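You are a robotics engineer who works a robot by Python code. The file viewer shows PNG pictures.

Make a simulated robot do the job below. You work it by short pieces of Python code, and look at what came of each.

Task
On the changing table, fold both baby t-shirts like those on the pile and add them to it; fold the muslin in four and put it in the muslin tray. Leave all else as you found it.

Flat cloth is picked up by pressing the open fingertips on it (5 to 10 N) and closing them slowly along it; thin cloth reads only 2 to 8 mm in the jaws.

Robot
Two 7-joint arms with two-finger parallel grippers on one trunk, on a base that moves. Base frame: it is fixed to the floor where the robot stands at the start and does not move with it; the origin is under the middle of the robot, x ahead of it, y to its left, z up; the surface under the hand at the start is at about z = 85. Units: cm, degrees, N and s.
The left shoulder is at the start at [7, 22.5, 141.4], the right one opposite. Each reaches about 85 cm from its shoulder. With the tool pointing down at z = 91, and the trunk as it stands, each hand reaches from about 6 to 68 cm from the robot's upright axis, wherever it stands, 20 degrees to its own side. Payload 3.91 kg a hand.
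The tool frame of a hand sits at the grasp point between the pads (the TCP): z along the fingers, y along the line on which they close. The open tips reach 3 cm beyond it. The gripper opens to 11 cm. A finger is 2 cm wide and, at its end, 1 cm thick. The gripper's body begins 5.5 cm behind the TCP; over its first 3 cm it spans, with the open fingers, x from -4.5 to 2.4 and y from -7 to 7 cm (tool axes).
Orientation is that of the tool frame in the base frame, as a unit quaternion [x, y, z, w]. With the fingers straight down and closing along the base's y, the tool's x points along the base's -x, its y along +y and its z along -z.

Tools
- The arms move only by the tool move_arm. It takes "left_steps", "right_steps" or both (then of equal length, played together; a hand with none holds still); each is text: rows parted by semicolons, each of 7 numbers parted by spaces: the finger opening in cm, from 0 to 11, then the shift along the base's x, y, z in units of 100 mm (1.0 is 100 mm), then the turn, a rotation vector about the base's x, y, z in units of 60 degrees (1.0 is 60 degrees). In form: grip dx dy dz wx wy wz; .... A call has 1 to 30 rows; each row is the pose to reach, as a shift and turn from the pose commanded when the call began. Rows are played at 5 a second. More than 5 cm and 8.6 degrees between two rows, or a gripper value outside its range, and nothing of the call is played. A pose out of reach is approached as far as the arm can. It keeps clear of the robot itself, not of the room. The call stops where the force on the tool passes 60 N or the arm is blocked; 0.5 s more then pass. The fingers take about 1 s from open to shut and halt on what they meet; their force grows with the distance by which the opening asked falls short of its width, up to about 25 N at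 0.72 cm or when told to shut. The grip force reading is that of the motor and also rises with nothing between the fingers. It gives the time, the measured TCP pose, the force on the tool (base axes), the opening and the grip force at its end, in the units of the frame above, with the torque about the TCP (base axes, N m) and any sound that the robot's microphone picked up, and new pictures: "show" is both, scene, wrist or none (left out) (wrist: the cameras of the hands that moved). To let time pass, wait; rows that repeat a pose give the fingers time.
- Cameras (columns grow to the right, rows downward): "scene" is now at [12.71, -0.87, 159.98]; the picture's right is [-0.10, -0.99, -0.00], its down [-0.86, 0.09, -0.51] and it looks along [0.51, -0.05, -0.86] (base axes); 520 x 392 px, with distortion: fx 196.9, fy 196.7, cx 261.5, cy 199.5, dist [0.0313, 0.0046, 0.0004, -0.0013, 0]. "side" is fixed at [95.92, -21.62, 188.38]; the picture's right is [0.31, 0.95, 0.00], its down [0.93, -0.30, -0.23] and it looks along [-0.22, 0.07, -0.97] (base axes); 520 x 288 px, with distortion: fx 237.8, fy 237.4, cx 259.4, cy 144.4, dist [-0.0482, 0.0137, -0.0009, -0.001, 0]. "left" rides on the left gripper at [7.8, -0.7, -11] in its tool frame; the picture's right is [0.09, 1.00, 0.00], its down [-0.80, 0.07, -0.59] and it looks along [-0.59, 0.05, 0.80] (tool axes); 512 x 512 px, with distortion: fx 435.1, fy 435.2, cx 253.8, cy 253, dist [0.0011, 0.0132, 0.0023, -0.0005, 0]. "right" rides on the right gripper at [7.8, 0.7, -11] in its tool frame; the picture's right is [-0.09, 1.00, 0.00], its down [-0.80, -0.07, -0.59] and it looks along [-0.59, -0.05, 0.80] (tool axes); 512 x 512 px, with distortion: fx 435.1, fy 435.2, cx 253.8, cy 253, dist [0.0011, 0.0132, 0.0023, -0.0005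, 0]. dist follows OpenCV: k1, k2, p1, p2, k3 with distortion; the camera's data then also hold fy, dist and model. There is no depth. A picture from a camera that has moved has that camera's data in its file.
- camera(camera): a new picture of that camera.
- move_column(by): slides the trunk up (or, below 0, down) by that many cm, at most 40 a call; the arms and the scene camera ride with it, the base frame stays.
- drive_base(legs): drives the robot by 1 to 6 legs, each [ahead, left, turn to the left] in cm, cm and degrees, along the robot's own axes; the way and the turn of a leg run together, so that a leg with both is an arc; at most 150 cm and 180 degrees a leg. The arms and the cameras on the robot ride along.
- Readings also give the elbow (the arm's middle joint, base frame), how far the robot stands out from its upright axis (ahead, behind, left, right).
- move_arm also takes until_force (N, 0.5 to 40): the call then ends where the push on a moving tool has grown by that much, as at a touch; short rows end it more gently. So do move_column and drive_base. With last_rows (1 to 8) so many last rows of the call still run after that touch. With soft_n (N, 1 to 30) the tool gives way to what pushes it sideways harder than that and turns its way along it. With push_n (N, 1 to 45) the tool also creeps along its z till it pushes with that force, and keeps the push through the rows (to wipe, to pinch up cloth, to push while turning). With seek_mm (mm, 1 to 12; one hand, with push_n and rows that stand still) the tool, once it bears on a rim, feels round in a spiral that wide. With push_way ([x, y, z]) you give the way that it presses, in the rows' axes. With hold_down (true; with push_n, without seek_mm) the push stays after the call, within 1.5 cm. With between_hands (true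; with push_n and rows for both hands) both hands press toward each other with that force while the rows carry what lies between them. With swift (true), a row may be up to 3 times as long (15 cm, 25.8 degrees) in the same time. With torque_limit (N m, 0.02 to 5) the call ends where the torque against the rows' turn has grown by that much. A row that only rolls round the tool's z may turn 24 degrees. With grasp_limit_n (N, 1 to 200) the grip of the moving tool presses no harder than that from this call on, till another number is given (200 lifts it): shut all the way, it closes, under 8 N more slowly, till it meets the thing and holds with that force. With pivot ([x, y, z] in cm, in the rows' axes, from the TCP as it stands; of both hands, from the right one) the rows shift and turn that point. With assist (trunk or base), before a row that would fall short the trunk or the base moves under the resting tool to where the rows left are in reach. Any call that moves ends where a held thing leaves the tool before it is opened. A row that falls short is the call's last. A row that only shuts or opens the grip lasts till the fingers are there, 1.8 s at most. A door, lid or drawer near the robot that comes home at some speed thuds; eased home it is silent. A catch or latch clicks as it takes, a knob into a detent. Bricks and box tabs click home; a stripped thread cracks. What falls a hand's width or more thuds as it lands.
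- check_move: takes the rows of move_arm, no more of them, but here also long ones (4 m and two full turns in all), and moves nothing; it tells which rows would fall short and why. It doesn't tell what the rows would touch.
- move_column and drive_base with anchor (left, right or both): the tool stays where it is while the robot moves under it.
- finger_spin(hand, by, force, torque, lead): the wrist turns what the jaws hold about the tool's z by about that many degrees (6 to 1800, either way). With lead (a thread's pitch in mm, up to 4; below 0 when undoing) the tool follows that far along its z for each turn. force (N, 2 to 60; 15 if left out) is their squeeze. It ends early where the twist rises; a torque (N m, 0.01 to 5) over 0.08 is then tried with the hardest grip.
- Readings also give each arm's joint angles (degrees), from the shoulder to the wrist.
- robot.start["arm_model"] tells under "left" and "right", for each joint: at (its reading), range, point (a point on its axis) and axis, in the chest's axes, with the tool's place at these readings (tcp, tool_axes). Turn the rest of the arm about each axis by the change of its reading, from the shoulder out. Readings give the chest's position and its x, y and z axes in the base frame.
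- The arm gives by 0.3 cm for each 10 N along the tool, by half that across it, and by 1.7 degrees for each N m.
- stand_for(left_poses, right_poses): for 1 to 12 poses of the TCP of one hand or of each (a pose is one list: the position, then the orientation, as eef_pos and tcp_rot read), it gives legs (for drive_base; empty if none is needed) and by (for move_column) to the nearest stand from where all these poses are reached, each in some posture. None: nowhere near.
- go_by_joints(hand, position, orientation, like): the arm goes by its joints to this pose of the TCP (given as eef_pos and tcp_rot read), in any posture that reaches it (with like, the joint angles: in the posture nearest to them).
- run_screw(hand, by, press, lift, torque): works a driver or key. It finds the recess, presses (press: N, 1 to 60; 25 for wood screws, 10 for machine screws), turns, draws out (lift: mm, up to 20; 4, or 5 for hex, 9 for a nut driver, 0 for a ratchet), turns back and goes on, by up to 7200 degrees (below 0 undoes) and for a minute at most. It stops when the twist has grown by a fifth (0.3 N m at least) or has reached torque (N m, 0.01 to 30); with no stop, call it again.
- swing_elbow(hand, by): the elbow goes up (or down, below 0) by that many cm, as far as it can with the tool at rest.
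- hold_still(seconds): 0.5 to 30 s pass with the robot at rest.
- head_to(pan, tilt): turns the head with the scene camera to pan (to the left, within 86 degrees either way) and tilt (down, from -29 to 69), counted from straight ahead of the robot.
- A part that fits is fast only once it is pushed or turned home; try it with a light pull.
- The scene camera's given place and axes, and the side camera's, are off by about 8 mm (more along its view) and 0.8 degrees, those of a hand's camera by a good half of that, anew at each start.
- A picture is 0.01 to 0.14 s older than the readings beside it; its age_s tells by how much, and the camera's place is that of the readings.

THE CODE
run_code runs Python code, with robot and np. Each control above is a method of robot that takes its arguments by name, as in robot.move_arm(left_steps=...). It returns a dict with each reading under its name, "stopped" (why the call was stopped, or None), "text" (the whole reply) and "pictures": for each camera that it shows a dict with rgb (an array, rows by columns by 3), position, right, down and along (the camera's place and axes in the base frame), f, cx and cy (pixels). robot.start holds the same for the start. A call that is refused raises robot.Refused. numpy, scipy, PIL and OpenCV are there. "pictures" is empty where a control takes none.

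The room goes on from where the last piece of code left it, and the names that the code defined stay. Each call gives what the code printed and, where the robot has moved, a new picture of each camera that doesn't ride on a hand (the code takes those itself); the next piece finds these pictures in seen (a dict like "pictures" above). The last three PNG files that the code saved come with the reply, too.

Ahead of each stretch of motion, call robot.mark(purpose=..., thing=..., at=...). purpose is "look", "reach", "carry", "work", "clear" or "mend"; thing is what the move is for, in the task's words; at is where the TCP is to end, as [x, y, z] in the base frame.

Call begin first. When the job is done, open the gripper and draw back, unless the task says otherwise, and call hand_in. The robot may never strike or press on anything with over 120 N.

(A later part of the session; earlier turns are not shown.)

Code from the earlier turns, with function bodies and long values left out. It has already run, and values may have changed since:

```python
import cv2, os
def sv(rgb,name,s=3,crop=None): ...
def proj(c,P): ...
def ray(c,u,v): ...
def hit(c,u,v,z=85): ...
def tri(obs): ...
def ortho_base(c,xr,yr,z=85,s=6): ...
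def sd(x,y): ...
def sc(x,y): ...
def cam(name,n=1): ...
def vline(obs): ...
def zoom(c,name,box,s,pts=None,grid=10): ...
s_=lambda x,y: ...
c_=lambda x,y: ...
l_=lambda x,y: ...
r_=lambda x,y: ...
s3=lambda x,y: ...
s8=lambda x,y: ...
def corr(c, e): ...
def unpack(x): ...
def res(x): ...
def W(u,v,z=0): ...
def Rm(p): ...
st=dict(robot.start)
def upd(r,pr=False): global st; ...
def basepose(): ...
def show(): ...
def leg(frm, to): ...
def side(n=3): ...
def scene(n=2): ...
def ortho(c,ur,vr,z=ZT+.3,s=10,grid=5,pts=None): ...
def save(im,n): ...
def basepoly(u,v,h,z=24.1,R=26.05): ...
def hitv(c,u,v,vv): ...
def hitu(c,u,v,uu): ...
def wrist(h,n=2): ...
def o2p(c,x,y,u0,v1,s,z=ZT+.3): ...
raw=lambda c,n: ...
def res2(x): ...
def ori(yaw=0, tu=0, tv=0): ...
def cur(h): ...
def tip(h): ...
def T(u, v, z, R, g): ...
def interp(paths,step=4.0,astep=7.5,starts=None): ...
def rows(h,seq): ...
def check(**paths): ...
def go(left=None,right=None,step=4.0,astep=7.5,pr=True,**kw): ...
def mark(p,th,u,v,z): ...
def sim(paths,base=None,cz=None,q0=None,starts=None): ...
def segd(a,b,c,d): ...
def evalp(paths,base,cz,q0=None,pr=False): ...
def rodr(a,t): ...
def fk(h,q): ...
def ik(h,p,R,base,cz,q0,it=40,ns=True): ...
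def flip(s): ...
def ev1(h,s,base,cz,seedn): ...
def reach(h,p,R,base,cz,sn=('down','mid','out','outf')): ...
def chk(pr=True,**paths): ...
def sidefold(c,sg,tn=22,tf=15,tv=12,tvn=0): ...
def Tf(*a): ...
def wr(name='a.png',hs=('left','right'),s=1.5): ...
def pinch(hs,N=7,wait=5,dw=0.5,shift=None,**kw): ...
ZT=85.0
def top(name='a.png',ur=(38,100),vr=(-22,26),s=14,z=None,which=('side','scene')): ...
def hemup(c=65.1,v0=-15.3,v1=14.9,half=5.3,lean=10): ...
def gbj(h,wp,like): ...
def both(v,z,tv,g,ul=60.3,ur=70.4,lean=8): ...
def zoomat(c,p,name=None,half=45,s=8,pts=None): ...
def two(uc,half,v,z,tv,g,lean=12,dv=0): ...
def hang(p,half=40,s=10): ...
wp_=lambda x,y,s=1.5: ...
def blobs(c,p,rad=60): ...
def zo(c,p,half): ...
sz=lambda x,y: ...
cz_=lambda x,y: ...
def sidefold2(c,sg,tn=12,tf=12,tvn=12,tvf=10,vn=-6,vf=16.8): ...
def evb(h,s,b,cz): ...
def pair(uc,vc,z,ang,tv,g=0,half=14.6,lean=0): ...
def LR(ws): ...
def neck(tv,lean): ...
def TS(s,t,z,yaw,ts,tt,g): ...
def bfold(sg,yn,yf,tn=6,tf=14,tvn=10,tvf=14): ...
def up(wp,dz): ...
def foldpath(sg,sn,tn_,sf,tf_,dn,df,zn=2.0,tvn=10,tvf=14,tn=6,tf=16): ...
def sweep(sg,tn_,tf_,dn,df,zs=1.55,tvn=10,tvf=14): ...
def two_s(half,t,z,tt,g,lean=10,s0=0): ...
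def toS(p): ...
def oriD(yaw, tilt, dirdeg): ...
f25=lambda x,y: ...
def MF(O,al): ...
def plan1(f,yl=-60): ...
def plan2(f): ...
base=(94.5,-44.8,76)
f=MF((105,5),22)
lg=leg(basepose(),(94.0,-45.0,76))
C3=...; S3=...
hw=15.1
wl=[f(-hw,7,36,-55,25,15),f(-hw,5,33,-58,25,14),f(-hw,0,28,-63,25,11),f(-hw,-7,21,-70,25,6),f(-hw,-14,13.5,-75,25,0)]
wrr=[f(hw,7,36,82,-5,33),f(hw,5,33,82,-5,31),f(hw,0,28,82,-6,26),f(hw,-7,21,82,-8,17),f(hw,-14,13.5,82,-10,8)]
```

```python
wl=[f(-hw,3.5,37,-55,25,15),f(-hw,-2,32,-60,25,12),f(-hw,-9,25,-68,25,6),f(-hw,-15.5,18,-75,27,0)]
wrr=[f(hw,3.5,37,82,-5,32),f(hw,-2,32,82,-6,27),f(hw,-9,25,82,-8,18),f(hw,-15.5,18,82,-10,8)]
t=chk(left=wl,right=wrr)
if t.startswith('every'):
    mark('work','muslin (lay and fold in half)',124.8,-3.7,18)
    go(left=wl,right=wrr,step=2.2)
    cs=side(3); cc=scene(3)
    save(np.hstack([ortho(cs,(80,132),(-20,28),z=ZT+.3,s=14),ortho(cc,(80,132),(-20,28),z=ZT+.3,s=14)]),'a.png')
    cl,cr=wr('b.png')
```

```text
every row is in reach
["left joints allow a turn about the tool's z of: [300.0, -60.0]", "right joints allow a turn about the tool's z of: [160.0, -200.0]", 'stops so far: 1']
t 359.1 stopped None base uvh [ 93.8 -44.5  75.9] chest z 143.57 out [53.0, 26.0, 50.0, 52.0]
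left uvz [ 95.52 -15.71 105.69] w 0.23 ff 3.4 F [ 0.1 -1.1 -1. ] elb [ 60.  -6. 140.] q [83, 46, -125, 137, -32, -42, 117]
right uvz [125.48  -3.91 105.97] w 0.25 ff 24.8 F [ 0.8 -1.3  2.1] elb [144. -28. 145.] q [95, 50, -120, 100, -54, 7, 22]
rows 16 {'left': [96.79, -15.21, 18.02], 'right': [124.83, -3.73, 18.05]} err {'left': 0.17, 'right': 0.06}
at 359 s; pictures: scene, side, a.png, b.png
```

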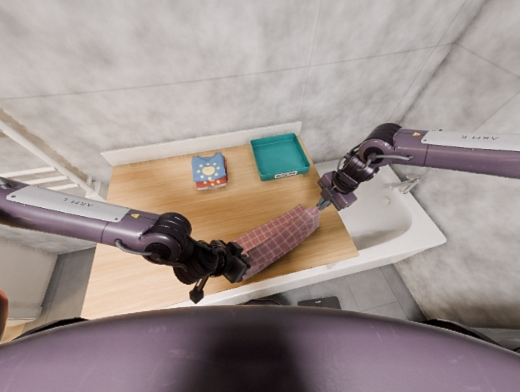

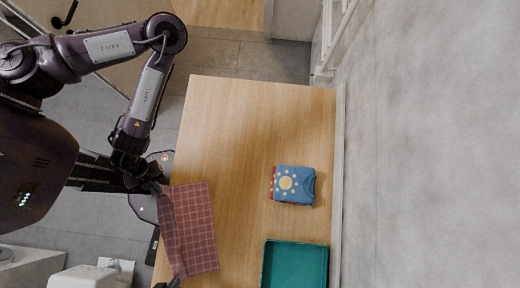

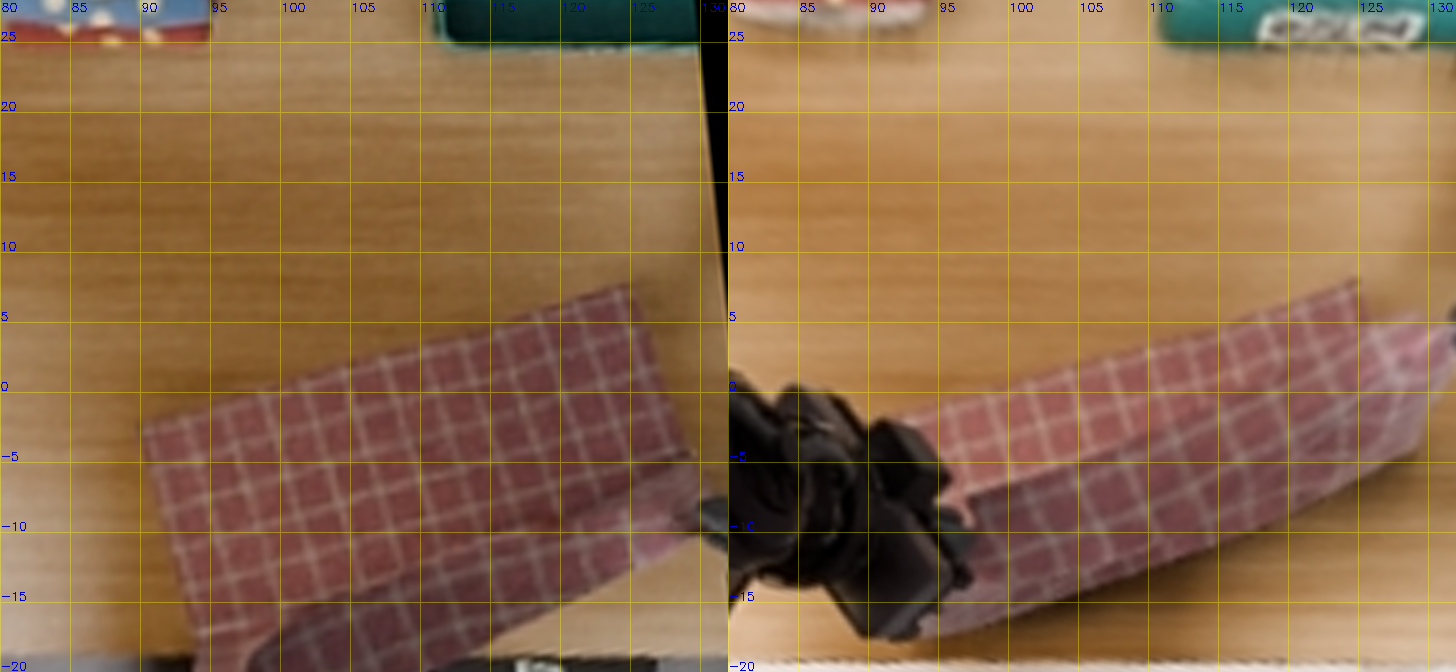

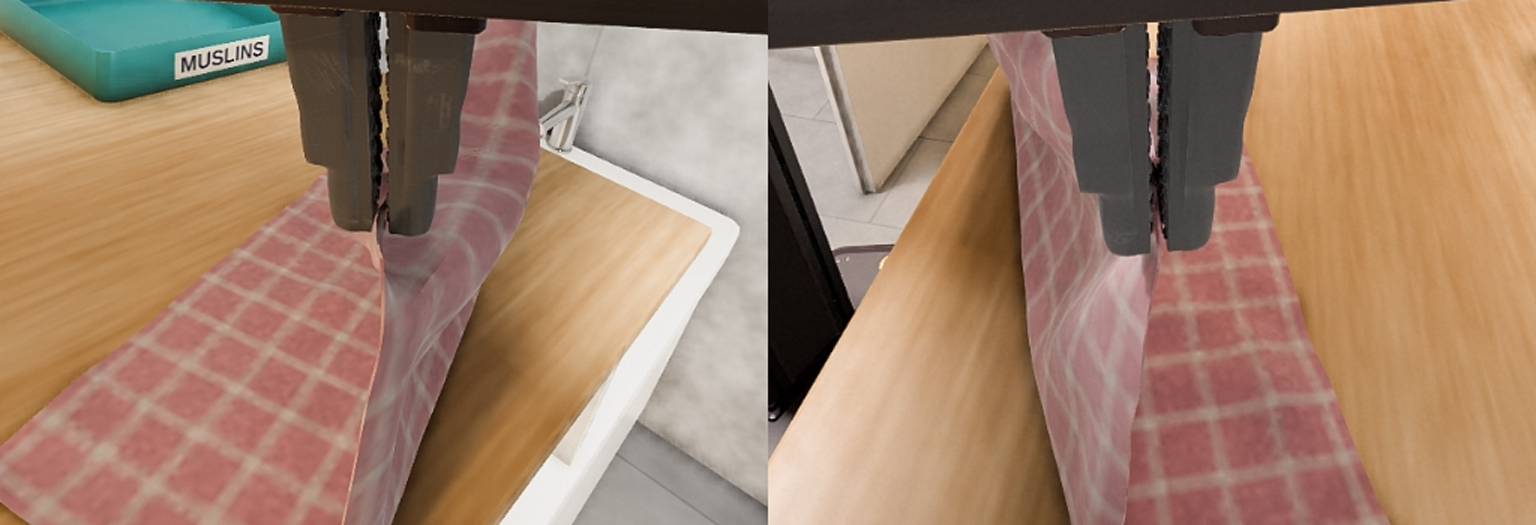

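```python
def plan2(f,tn=-5.5,tf=6.8,l0=-8,r0=22):
    L=[f(-16.5,tf,.3,-180,0,l0),f(-10,tf,11,-180,8,l0),f(0,tf,16,-180,18,l0),f(10,tf,11,-180,26,l0),f(17,tf,2,-180,30,l0)]
    Rr=[f(-16.5,tn,.3,0,0,r0),f(-10,tn,11,0,3,r0),f(0,tn,16,0,6,r0),f(10,tn,11,0,10,r0),f(17,tn,2,0,14,r0)]
    return L,Rr
f=MF((109.9,-6.1),16.4); sn=['o90','outf','out']
for base in ((93.8,-44.5,76),(93.8,-45,68),(93.8,-45,60),(88,-48,62)):
  for cz in (128,136,143):
    for l0,r0 in ((-12,12),(-20,5)):
        L2,R2=plan2(f,l0=l0,r0=r0)
        print(base,cz,l0,r0,[ev1('left',[w],base,cz,sn)[0] for w in L2],[ev1('right',[w],base,cz,sn)[0] for w in R2],ev1('left',L2,base,cz,sn),ev1('right',R2,base,cz,sn))
```

```text
(93.8, -44.5, 76) 128 -12 12 [25, 26, 31, 27, 13] [3, -1, 10, 19, 24] (12, 'out') (-1, 'o90')
(93.8, -44.5, 76) 128 -20 5 [25, 25, 30, 27, 11] [5, 2, 12, 18, 20] (11, 'out') (-1, 'o90')
(93.8, -44.5, 76) 136 -12 12 [24, 29, 34, 26, 6] [19, 4, 15, 23, 32] (6, 'outf') (4, 'out')
(93.8, -44.5, 76) 136 -20 5 [24, 29, 34, 25, 2] [16, 5, 15, 20, 24] (2, 'out') (5, 'out')
(93.8, -44.5, 76) 143 -12 12 [29, 25, 29, 22, -1] [31, 16, 22, 26, 41] (-1, 'o90') (17, 'out')
(93.8, -44.5, 76) 143 -20 5 [28, 25, 30, 20, -1] [22, 15, 20, 24, 31] (-1, 'o90') (15, 'out')
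(93.8, -45, 68) 128 -12 12 [24, 25, 30, 36, 27] [11, 3, 15, 22, 25] (24, 'out') (3, 'out')
(93.8, -45, 68) 128 -20 5 [24, 25, 29, 37, 26] [10, 6, 17, 21, 21] (24, 'out') (6, 'out')
(93.8, -45, 68) 136 -12 12 [25, 27, 33, 36, 21] [17, 11, 20, 24, 31] (21, 'outf') (11, 'out')
(93.8, -45, 68) 136 -20 5 [25, 27, 33, 35, 18] [12, 12, 19, 22, 24] (18, 'out') (12, 'outf')
(93.8, -45, 68) 143 -12 12 [32, 28, 31, 35, 10] [24, 20, 24, 25, 38] (11, 'out') (17, 'out')
(93.8, -45, 68) 143 -20 5 [31, 27, 30, 34, 4] [18, 17, 23, 24, 32] (4, 'out') (17, 'outf')
(93.8, -45, 60) 128 -12 12 [24, 23, 30, 35, 40] [7, 9, 20, 24, 26] (22, 'out') (7, 'out')
(93.8, -45, 60) 128 -20 5 [24, 24, 29, 36, 40] [3, 10, 21, 23, 23] (23, 'out') (3, 'out')
(93.8, -45, 60) 136 -12 12 [28, 25, 31, 37, 35] [14, 13, 24, 24, 30] (24, 'out') (14, 'outf')
(93.8, -45, 60) 136 -20 5 [28, 26, 32, 38, 34] [7, 9, 20, 23, 24] (24, 'out') (7, 'outf')
(93.8, -45, 60) 143 -12 12 [31, 30, 33, 45, 27] [19, 16, 24, 26, 36] (27, 'outf') (14, 'o90')
(93.8, -45, 60) 143 -20 5 [32, 30, 33, 44, 24] [12, 10, 20, 24, 30] (24, 'out') (11, 'out')
(88, -48, 62) 128 -12 12 [24, 24, 28, 35, 22] [17, 19, 24, 24, 26] (21, 'out') (17, 'out')
(88, -48, 62) 128 -20 5 [24, 24, 28, 36, 20] [13, 20, 24, 22, 24] (20, 'out') (13, 'out')
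(88, -48, 62) 136 -12 12 [25, 28, 33, 35, 13] [21, 23, 24, 26, 34] (13, 'out') (20, 'out')
(88, -48, 62) 136 -20 5 [25, 28, 33, 35, 9] [16, 19, 24, 23, 25] (9, 'out') (16, 'outf')
(88, -48, 62) 143 -12 12 [32, 27, 31, 31, -1] [25, 24, 24, 28, 38] (-1, 'o90') (20, 'out')
(88, -48, 62) 143 -20 5 [31, 27, 30, 29, -1] [19, 19, 24, 25, 32] (-1, 'o90') (17, 'outf')
at 359 s; pictures: none, as the robot has not moved
```

```python
f=MF((107.35,2.65),16.4)
wl=[f(-15.5,-11.5,16.5,-68,24,0),f(-15.7,-8.5,14,-66,21,0),f(-15.9,-5.5,10,-63,18,0),f(-16,-3.5,5,-60,15,0)]
wrr=[f(14.7,-9.5,16.5,84,-10,7),f(14.5,-7.5,14,80,-10,6),f(14.3,-5,10,76,-10,5),f(14.2,-3.5,5,72,-10,4)]
sim({'left':wl+[f(-16,-1.5,1.2,-60,15,0)],'right':wrr+[f(14.2,-1.5,1.2,72,-10,4)]})
t=chk(left=wl,right=wrr)
if t.startswith('every'):
    mark('work','muslin (fold in half)',121.4,5.2,1.5)
    go(left=wl,right=wrr,step=1.8)
    cs=side(3); cc=scene(3)
    save(np.hstack([ortho(cs,(82,132),(-24,16),z=ZT+.3,s=15),ortho(cc,(82,132),(-24,16),z=ZT+.3,s=15)]),'a.png')
    cl,cr=wr('b.png')
```

```text
l [ 95. -13. 104.] err 0.0 [  81   47 -121  131  -37  -33  117] elb [ 58.  -7. 139.] wr [ 87. -15. 122.]
l [ 94. -10. 102.] err 0.0 [  80   47 -120  125  -38  -29  116] elb [ 59.  -6. 139.] wr [ 87. -12. 120.]
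l [93. -7. 98.] err 0.0 [  77   44 -121  115  -37  -25  115] elb [ 60.  -6. 138.] wr [ 87.  -9. 116.]
l [92. -5. 93.] err 0.0 [  72   39 -121  104  -35  -22  115] elb [ 62.  -6. 135.] wr [ 88.  -7. 111.]
l [92. -4. 89.] err 0.0 [  68   37 -122   95  -30  -19  110] elb [ 63.  -6. 133.] wr [ 87.  -5. 107.]
r [125.  -3. 104.] err 0.0 [  93   46 -120   96  -52    7   25] elb [142. -26. 144.] wr [129.  -4. 123.]
r [124.  -1. 102.] err 0.0 [  89   40 -119   88  -51    8   28] elb [141. -24. 142.] wr [128.  -2. 121.]
r [123.   2.  98.] err 0.0 [  83   32 -119   76  -49   10   31] elb [138. -21. 140.] wr [127.   1. 117.]
r [123.   3.  93.] err 0.0 [  76   24 -120   63  -47   13   32] elb [134. -19. 136.] wr [126.   3. 112.]
r [122.   5.  89.] err 0.0 [  71   16 -121   47  -44   18   29] elb [130. -18. 133.] wr [125.   5. 108.]
every row is in reach
["left joints allow a turn about the tool's z of: [300.0, -70.0]", "right joints allow a turn about the tool's z of: [280.0, -220.0]", 'stops so far: 1']
t 362.5 stopped None base uvh [ 93.8 -44.5  75.9] chest z 143.68 out [59.0, 26.0, 48.0, 42.0]
left uvz [92.24 -5.38 92.89] w 0.23 ff 3.0 F [ 1.1 -1.2 -0.3] elb [ 63.  -6. 136.] q [75, 39, -125, 105, -32, -22, 116]
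right uvz [122.38   3.23  92.99] w 0.25 ff 25.0 F [ 1.5 -1.1  1.8] elb [135. -20. 136.] q [76, 25, -119, 65, -47, 11, 32]
rows 11 {'left': [92.99, -5.16, 4.99], 'right': [121.82, 3.28, 5.04]} err {'left': 0.06, 'right': 0.15}
at 363 s; pictures: scene, side, a.png, b.png
```

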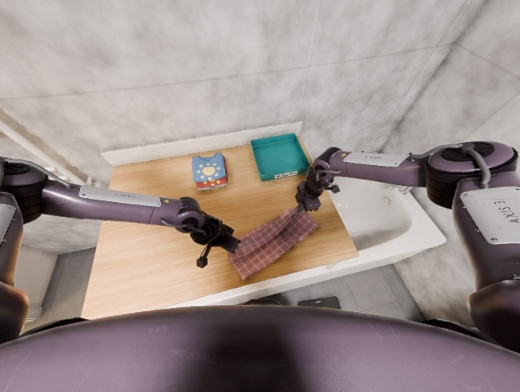

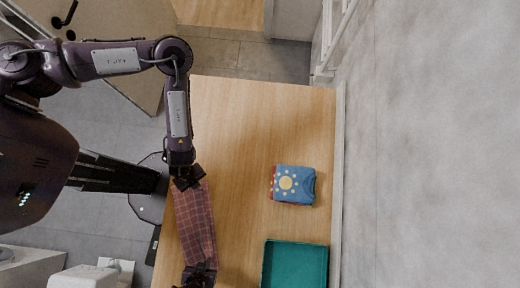

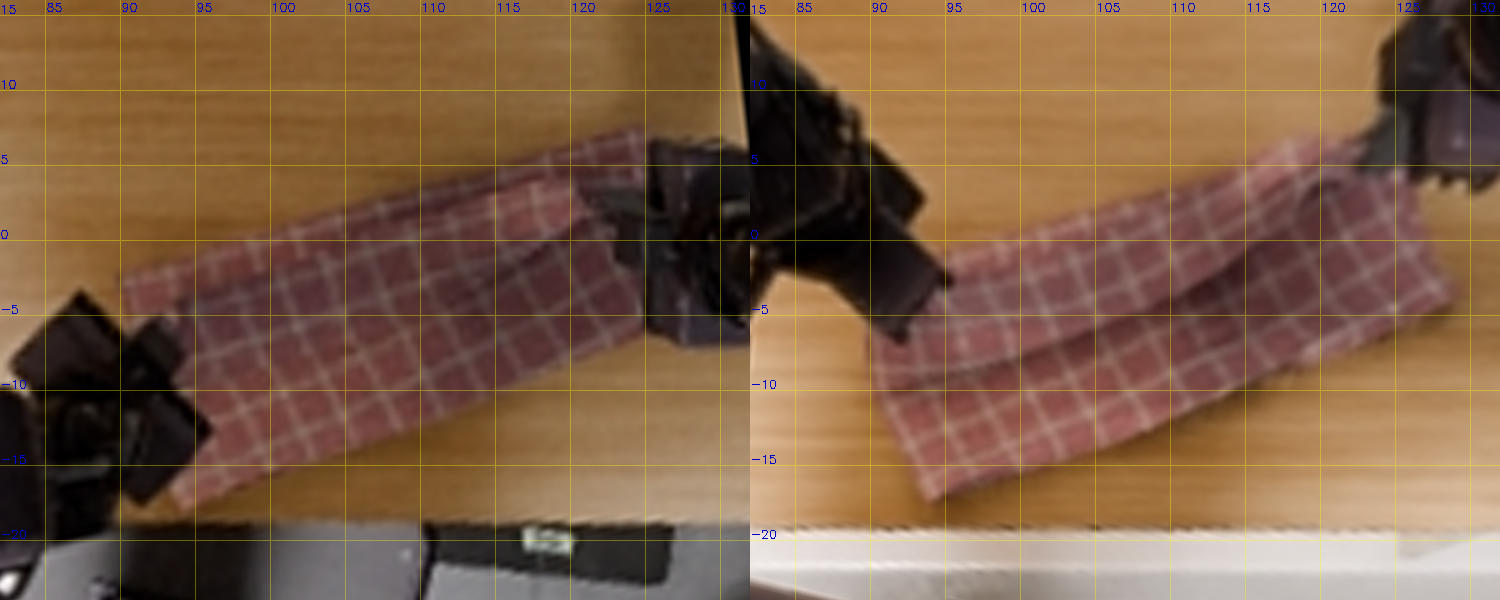

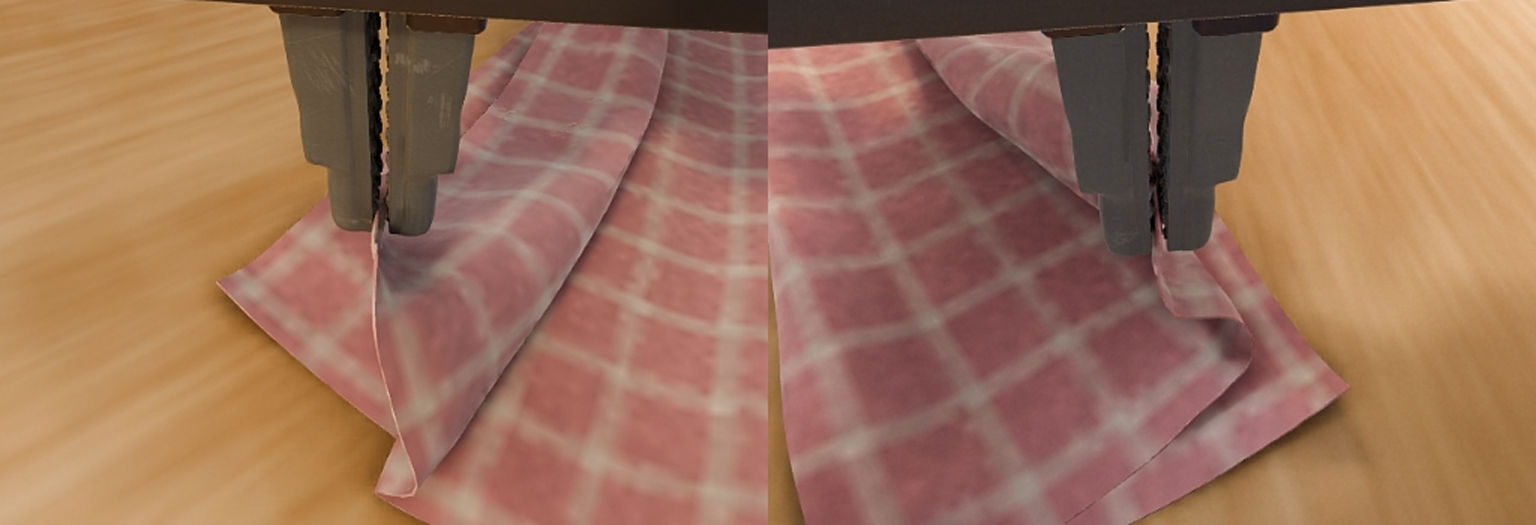

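```python
z=zoom(C3,None,(180,112,295,232),10)
lab=cv2.cvtColor(z,cv2.COLOR_RGB2LAB); lab[...,0]=cv2.createCLAHE(3.0,(4,4)).apply(lab[...,0]); save(cv2.cvtColor(lab,cv2.COLOR_LAB2RGB),'a.png')
cl=wrist('left',2); cr=wrist('right',2)
save(np.hstack([cv2.resize(c['rgb'][:400][::-1,::-1],None,fx=1.5,fy=1.5,interpolation=cv2.INTER_CUBIC) for c in (cl,cr)]),'b.png')
cc=scene(6); save(zoom(cc,None,(220,195,330,285),12),'c.png')
```

```text
at 363 s; pictures: a.png, b.png, c.png
```

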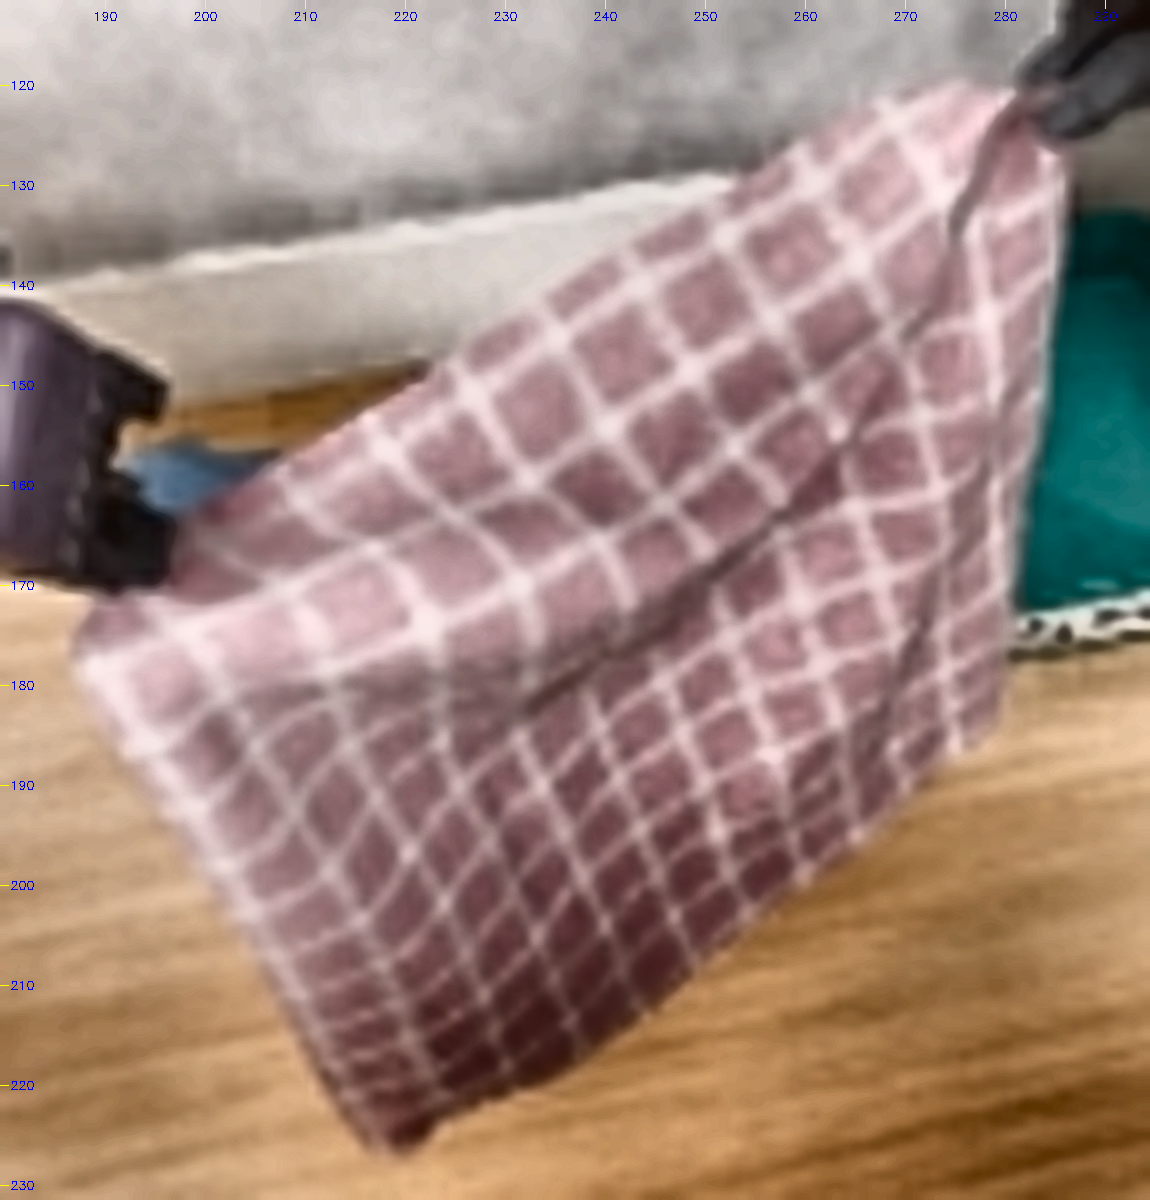

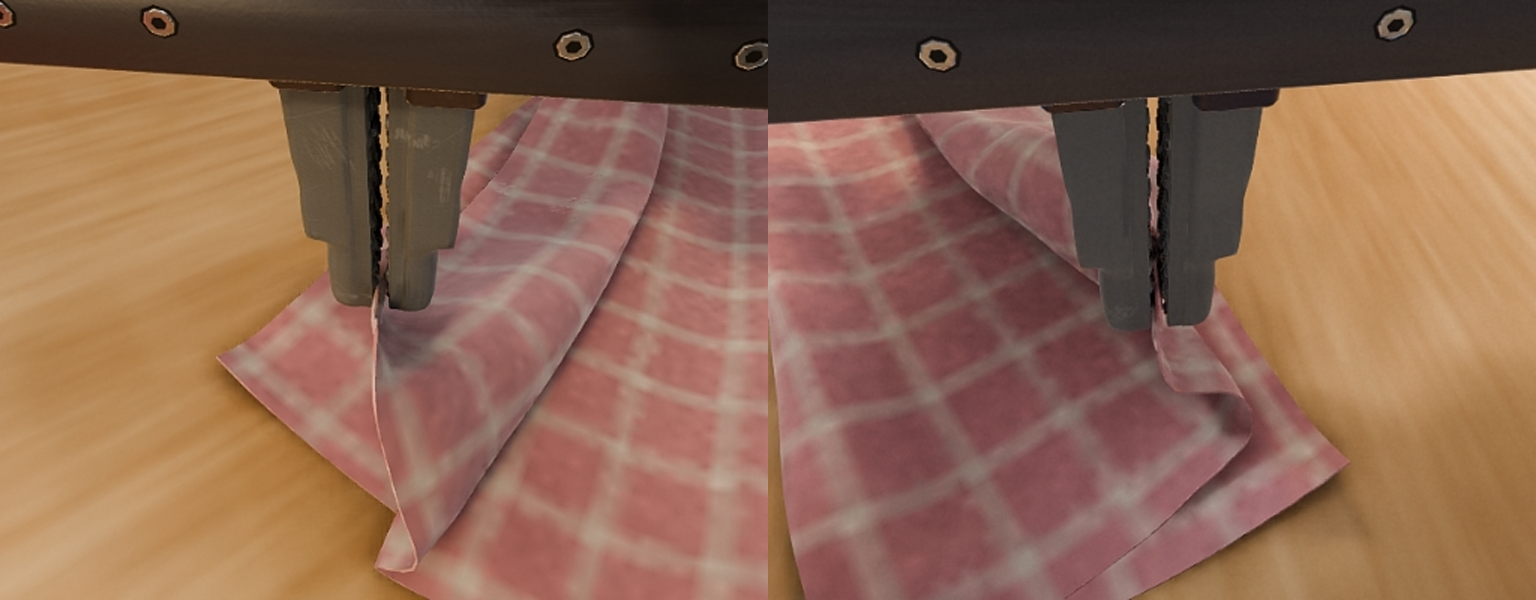

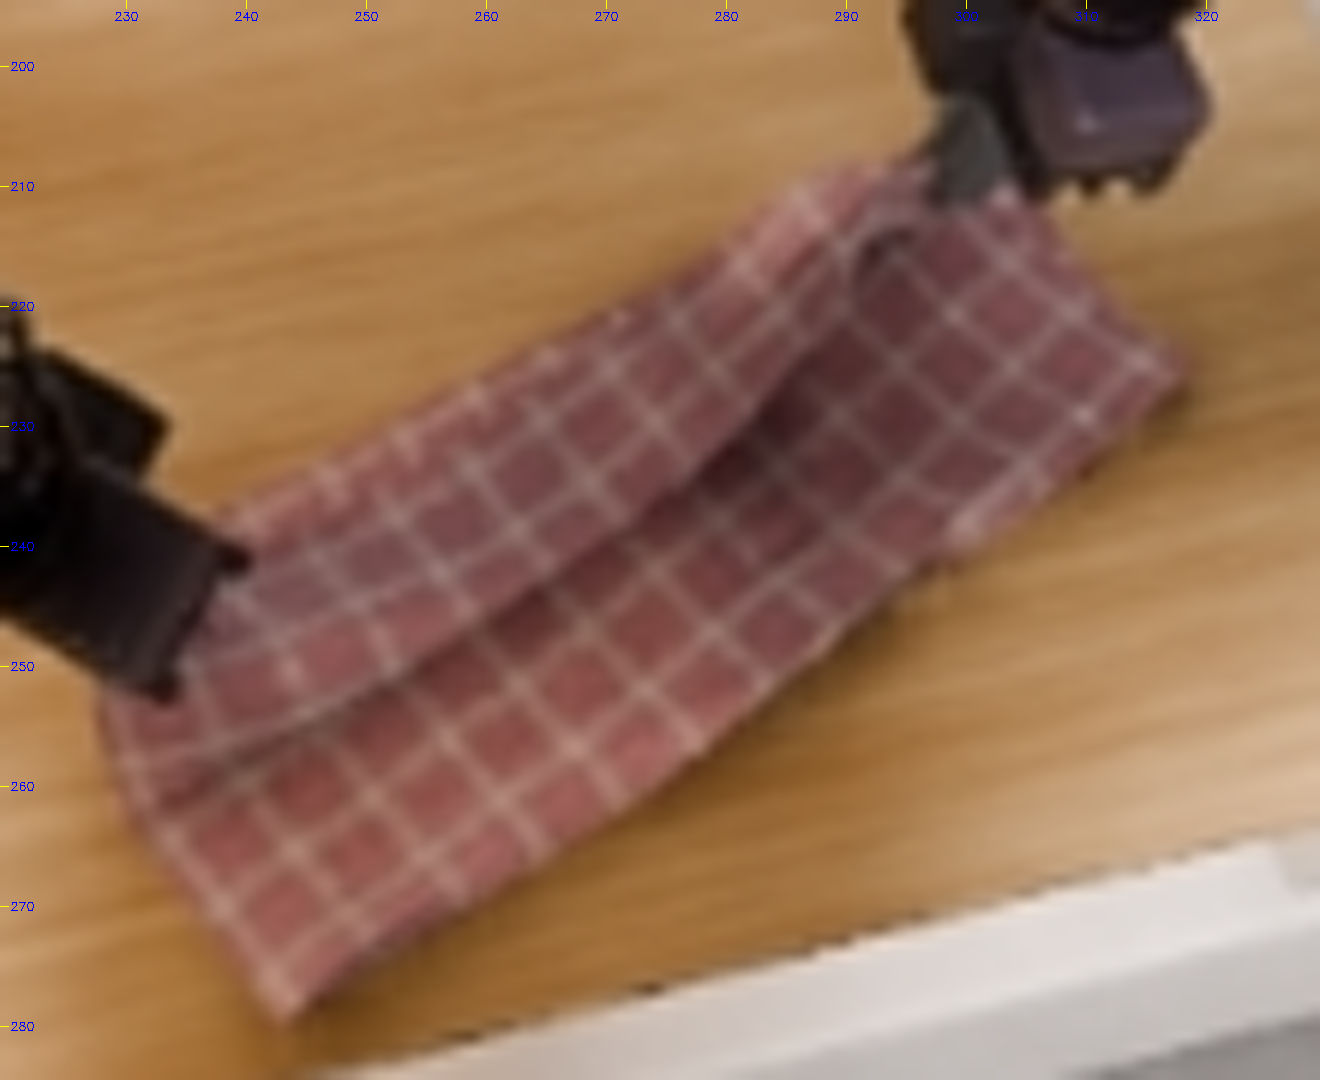

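```python
for Of,al in (((104,9),20),((102,8),22),((100,8),25),((102,9),28)):
  a=np.radians(al); Oc=np.array(Of)-9*np.array([-np.sin(a),np.cos(a)]); g2=MF(Oc,al)
  print(Of,al,'near-left',(Oc-18.3*np.array([np.cos(a),np.sin(a)])-9*np.array([-np.sin(a),np.cos(a)])).round(1),'far-right',(Oc+18.3*np.array([np.cos(a),np.sin(a)])+9*np.array([-np.sin(a),np.cos(a)])).round(1))
  for base in ((93.8,-44.5,76),(93.8,-45,69)):
    out=[]
    for cz in (128,136,143):
        L2,R2=plan2(g2,tn=-6.5,tf=6.8,l0=-10,r0=14)
        out.append((cz,ev1('left',L2,base,cz,sn)[0],ev1('right',R2,base,cz,sn)[0]))
    print('   ',base,out)
```

```text
(104, 9) 20 near-left [ 93.  -14.2] far-right [121.2  15.3]
    (93.8, -44.5, 76) [(128, 13, 7), (136, 3, 15), (143, -1, 19)]
    (93.8, -45, 69) [(128, 23, 12), (136, 19, 17), (143, 3, 16)]
(102, 8) 22 near-left [ 91.8 -15.5] far-right [119.   14.9]
    (93.8, -44.5, 76) [(128, 19, 6), (136, 12, 14), (143, -1, 18)]
    (93.8, -45, 69) [(128, 23, 10), (136, 24, 16), (143, 14, 15)]
(100, 8) 25 near-left [ 91. -16.] far-right [116.6  15.7]
    (93.8, -44.5, 76) [(128, 23, 8), (136, 17, 17), (143, 2, 18)]
    (93.8, -45, 69) [(128, 22, 9), (136, 24, 16), (143, 20, 15)]
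(102, 9) 28 near-left [ 94.3 -15.5] far-right [118.2  17.6]
    (93.8, -44.5, 76) [(128, 18, 16), (136, 10, 21), (143, -1, 22)]
    (93.8, -45, 69) [(128, 23, 15), (136, 24, 19), (143, 11, 18)]
at 363 s; pictures: none, as the robot has not moved
```

```python
f=MF((101.5,9.5),25)
hw=15.6
wl=[f(-14.3,-10,16,-66,20,3),f(-15,-8,28,-62,24,10),f(-hw,-3,38,-58,25,15),f(-hw,1.5,39,-58,25,16),f(-hw,2.2,38.5,-58,25,16),f(-hw,0.5,35.5,-58,25,15),f(-hw,-4.5,30,-62,25,12),f(-hw,-11.5,23,-70,26,6),f(-hw,-17.5,16.5,-76,27,0),f(-hw,-20.5,13.2,-78,27,-2)]
wrr=[f(15.8,-13,14,72,-10,10),f(15.7,-9,25,78,-8,20),f(hw,-3,35,80,-5,30),f(hw,1.5,36,80,-5,33),f(hw,2.2,35.5,80,-5,33),f(hw,0.5,32.3,80,-5,31),f(hw,-4.5,26.8,80,-6,26),f(hw,-11.5,19.8,80,-8,18),f(hw,-17.5,13.3,80,-10,10),f(hw,-20.5,10,80,-10,6)]
print([round(float(np.linalg.norm((a[0]+a[1].apply([0,0,3]))-(b[0]+b[1].apply([0,0,3])))),1) for a,b in zip(wl,wrr)])
t=chk(left=wl,right=wrr)
if t.startswith('every'):
    mark('mend','muslin (lay it again, further in)',124.3,-2.5,10)
    go(left=wl,right=wrr,step=[4,4,3.5,1.8,.5,1.8,2.5,2.5,2.5,2.3])
    cs=side(3); cc=scene(3)
    save(np.hstack([ortho(cs,(80,132),(-22,24),z=ZT+.3,s=14),ortho(cc,(80,132),(-22,24),z=ZT+.3,s=14)]),'a.png')
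    cl,cr=wr('b.png')
```

```text
[30.3, 30.9, 31.3, 31.3, 31.3, 31.4, 31.4, 31.4, 31.4, 31.4]
every row is in reach
["left joints allow a turn about the tool's z of: [290.0, -80.0]", "right joints allow a turn about the tool's z of: [170.0, -200.0]", 'stops so far: 1']
["left joints allow a turn about the tool's z of: [290.0, -80.0]", "right joints allow a turn about the tool's z of: [170.0, -200.0]", 'stops so far: 1']
t 370.4 stopped None base uvh [ 93.8 -44.5  75.9] chest z 143.64 out [55.0, 26.0, 51.0, 48.0]
left uvz [ 94.73 -16.17 100.85] w 0.23 ff 2.9 F [ 0.9 -1.5 -0.4] elb [ 58.  -8. 136.] q [71, 48, -125, 131, -20, -44, 100]
right uvz [124.88  -2.54  97.93] w 0.25 ff 25.0 F [2.1 0.2 2.4] elb [141. -24. 141.] q [86, 40, -124, 87, -46, 8, 20]
rows 31 {'left': [95.99, -15.67, 13.17], 'right': [124.28, -2.49, 9.99]} err {'left': 0.03, 'right': 0.03}
at 371 s; pictures: scene, side, a.png, b.png
```

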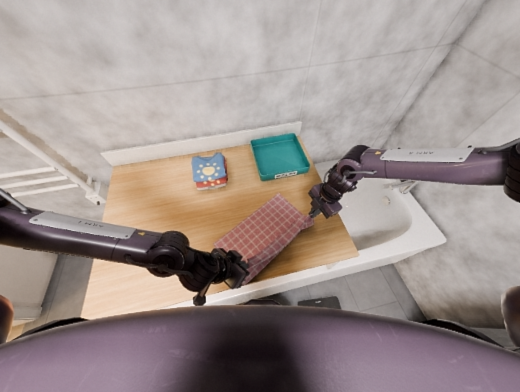

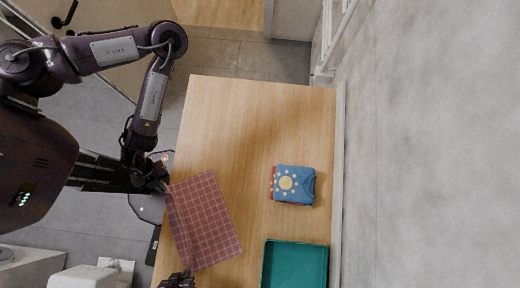

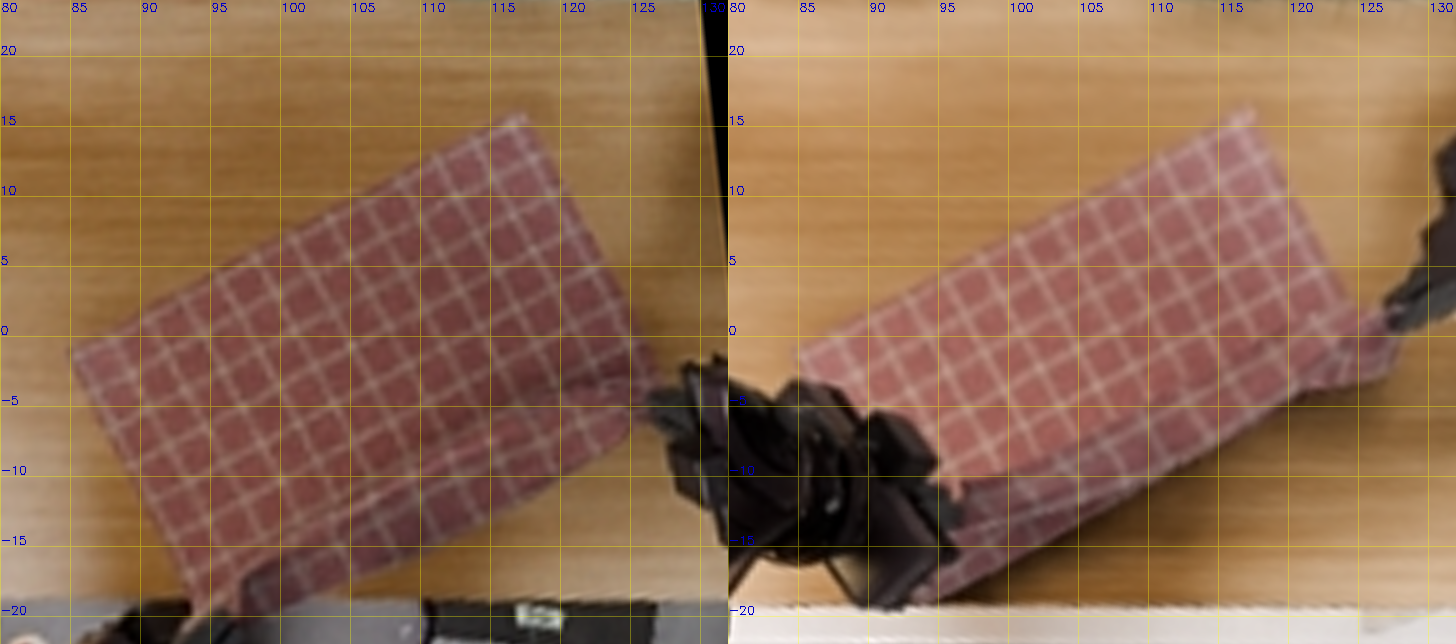

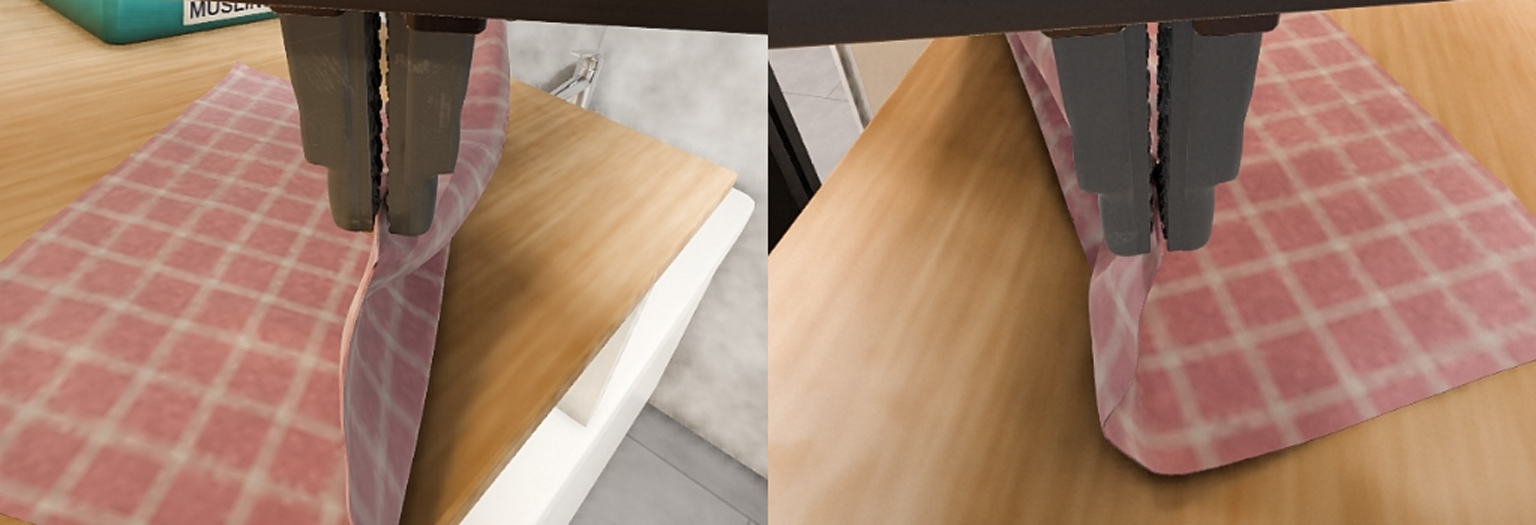

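```python
f=MF((101.2,7.45),27.5)
wl=[f(-15.5,-15,13.2,-75,24,0),f(-15.7,-11,10.8,-70,21,0),f(-15.9,-7,7.0,-66,18,0),f(-16,-4,4.0,-62,15,0)]
wrr=[f(15.7,-16.5,10.8,78,-10,6),f(15.5,-13,10,76,-10,6),f(15.3,-9,6.8,74,-10,8),f(15.2,-6,4.0,72,-10,10)]
t=chk(left=wl+[f(-16,-1.5,1.2,-60,15,0)],right=wrr+[f(15.2,-3,1.2,72,-10,12)])
if t.startswith('every'):
    mark('work','muslin (fold in half)',116,11.8,1.5)
    go(left=wl,right=wrr,step=1.8)
    cs=side(3); cc=scene(3)
    save(np.hstack([ortho(cs,(80,130),(-22,20),z=ZT+.3,s=15),ortho(cc,(80,130),(-22,20),z=ZT+.3,s=15)]),'a.png')
    cl,cr=wr('b.png')
```

```text
every row is in reach
["left joints allow a turn about the tool's z of: [300.0, -70.0]", "right joints allow a turn about the tool's z of: [280.0, -210.0]", 'stops so far: 1']
t 374.3 stopped None base uvh [ 93.8 -44.5  75.9] chest z 143.66 out [64.0, 26.0, 51.0, 35.0]
left uvz [88.09 -3.83 91.87] w 0.23 ff 2.9 F [-0.1 -0.4  0.8] elb [ 59.  -8. 135.] q [70, 47, -121, 105, -31, -24, 115]
right uvz [118.24   9.03  91.92] w 0.25 ff 25.7 F [ 1.4 -0.8  1.3] elb [129. -17. 134.] q [73, 13, -120, 47, -43, 19, 21]
rows 12 {'left': [88.8, -3.47, 3.98], 'right': [117.54, 9.24, 4.01]} err {'left': 0.08, 'right': 0.14}
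at 374 s; pictures: scene, side, a.png, b.png
```

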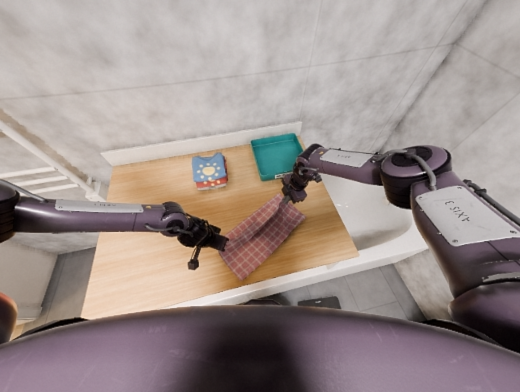

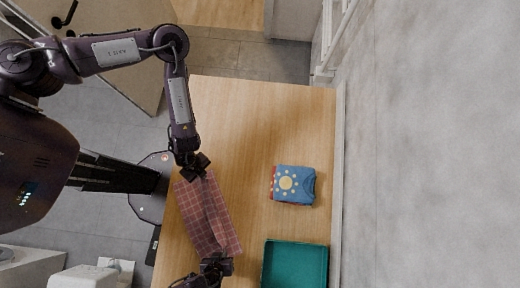

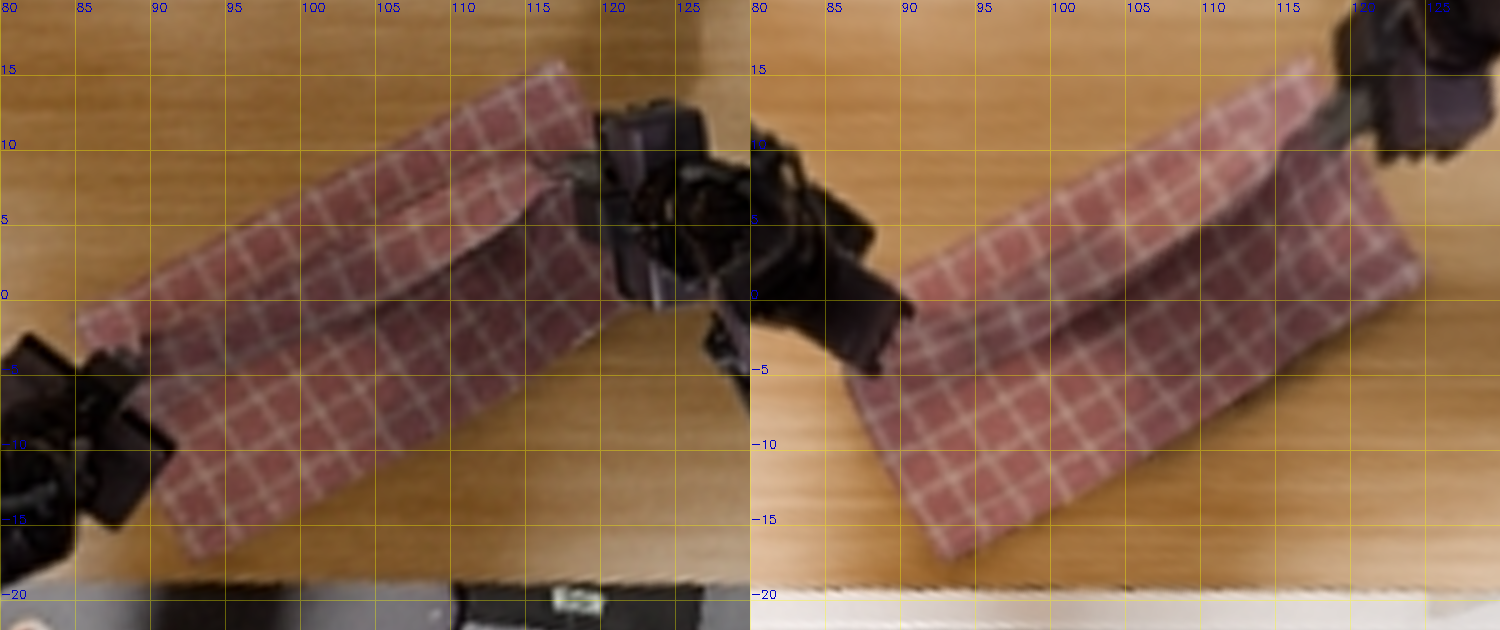

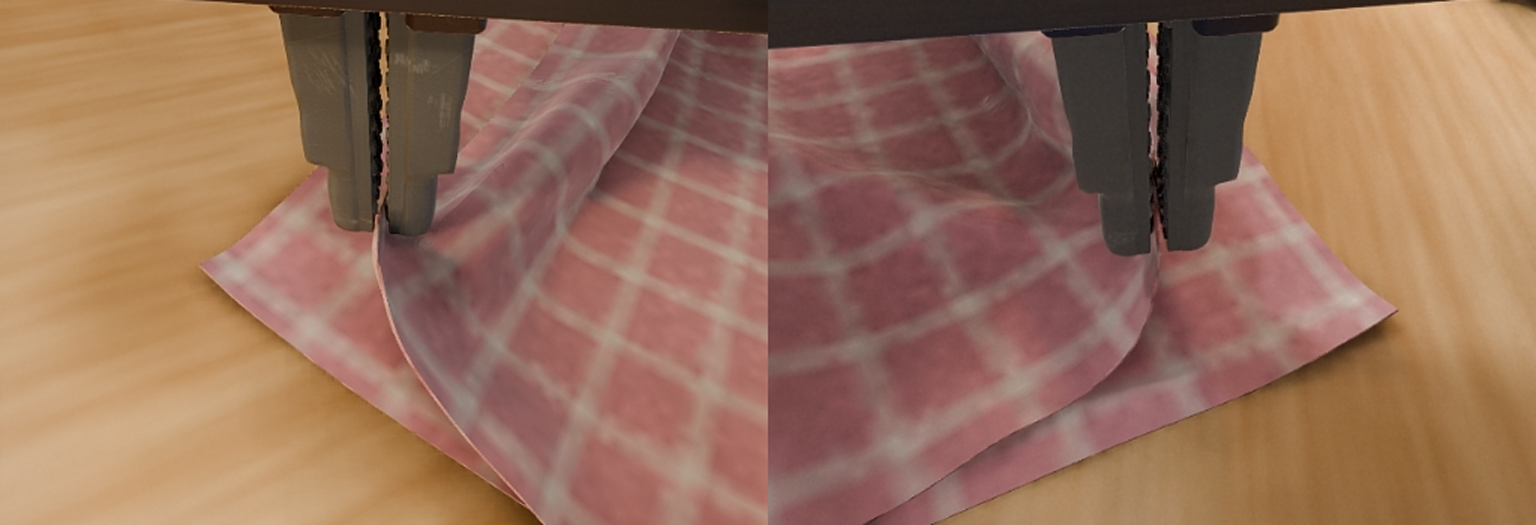

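```python
wl=[f(-16.2,-2.5,3.0,-62,15,0),f(-16.3,-1.3,1.6,-62,15,0)]
wrr=[f(15.4,-4.2,3.3,72,-10,10),f(15.5,-2.6,1.8,72,-10,10)]
t=chk(left=wl,right=wrr)
if t.startswith('every'):
    go(left=wl,right=wrr,step=1.0)
    cs=side(3); cc=scene(3)
    save(np.hstack([ortho(cs,(80,130),(-22,20),z=ZT+.3,s=15),ortho(cc,(80,130),(-22,20),z=ZT+.3,s=15)]),'a.png')
    cl,cr=wr('b.png')
```

```text
every row is in reach
["left joints allow a turn about the tool's z of: [300.0, -70.0]", "right joints allow a turn about the tool's z of: [150.0, -210.0]", 'stops so far: 1']
t 375.9 stopped None base uvh [ 93.8 -44.5  75.9] chest z 143.67 out [67.0, 26.0, 51.0, 29.0]
left uvz [86.64 -1.58 89.47] w 0.23 ff 3.0 F [ 0.1 -1.   0.9] elb [ 59.  -8. 134.] q [68, 46, -121, 98, -28, -20, 111]
right uvz [116.83  12.29  89.6 ] w 0.25 ff 25.2 F [ 1.5 -2.1  1.9] elb [120. -17. 130.] q [65, -5, -131, 16, -40, 35, 22]
rows 5 {'left': [87.34, -1.22, 1.58], 'right': [116.13, 12.52, 1.69]} err {'left': 0.03, 'right': 0.24}
at 376 s; pictures: scene, side, a.png, b.png
```

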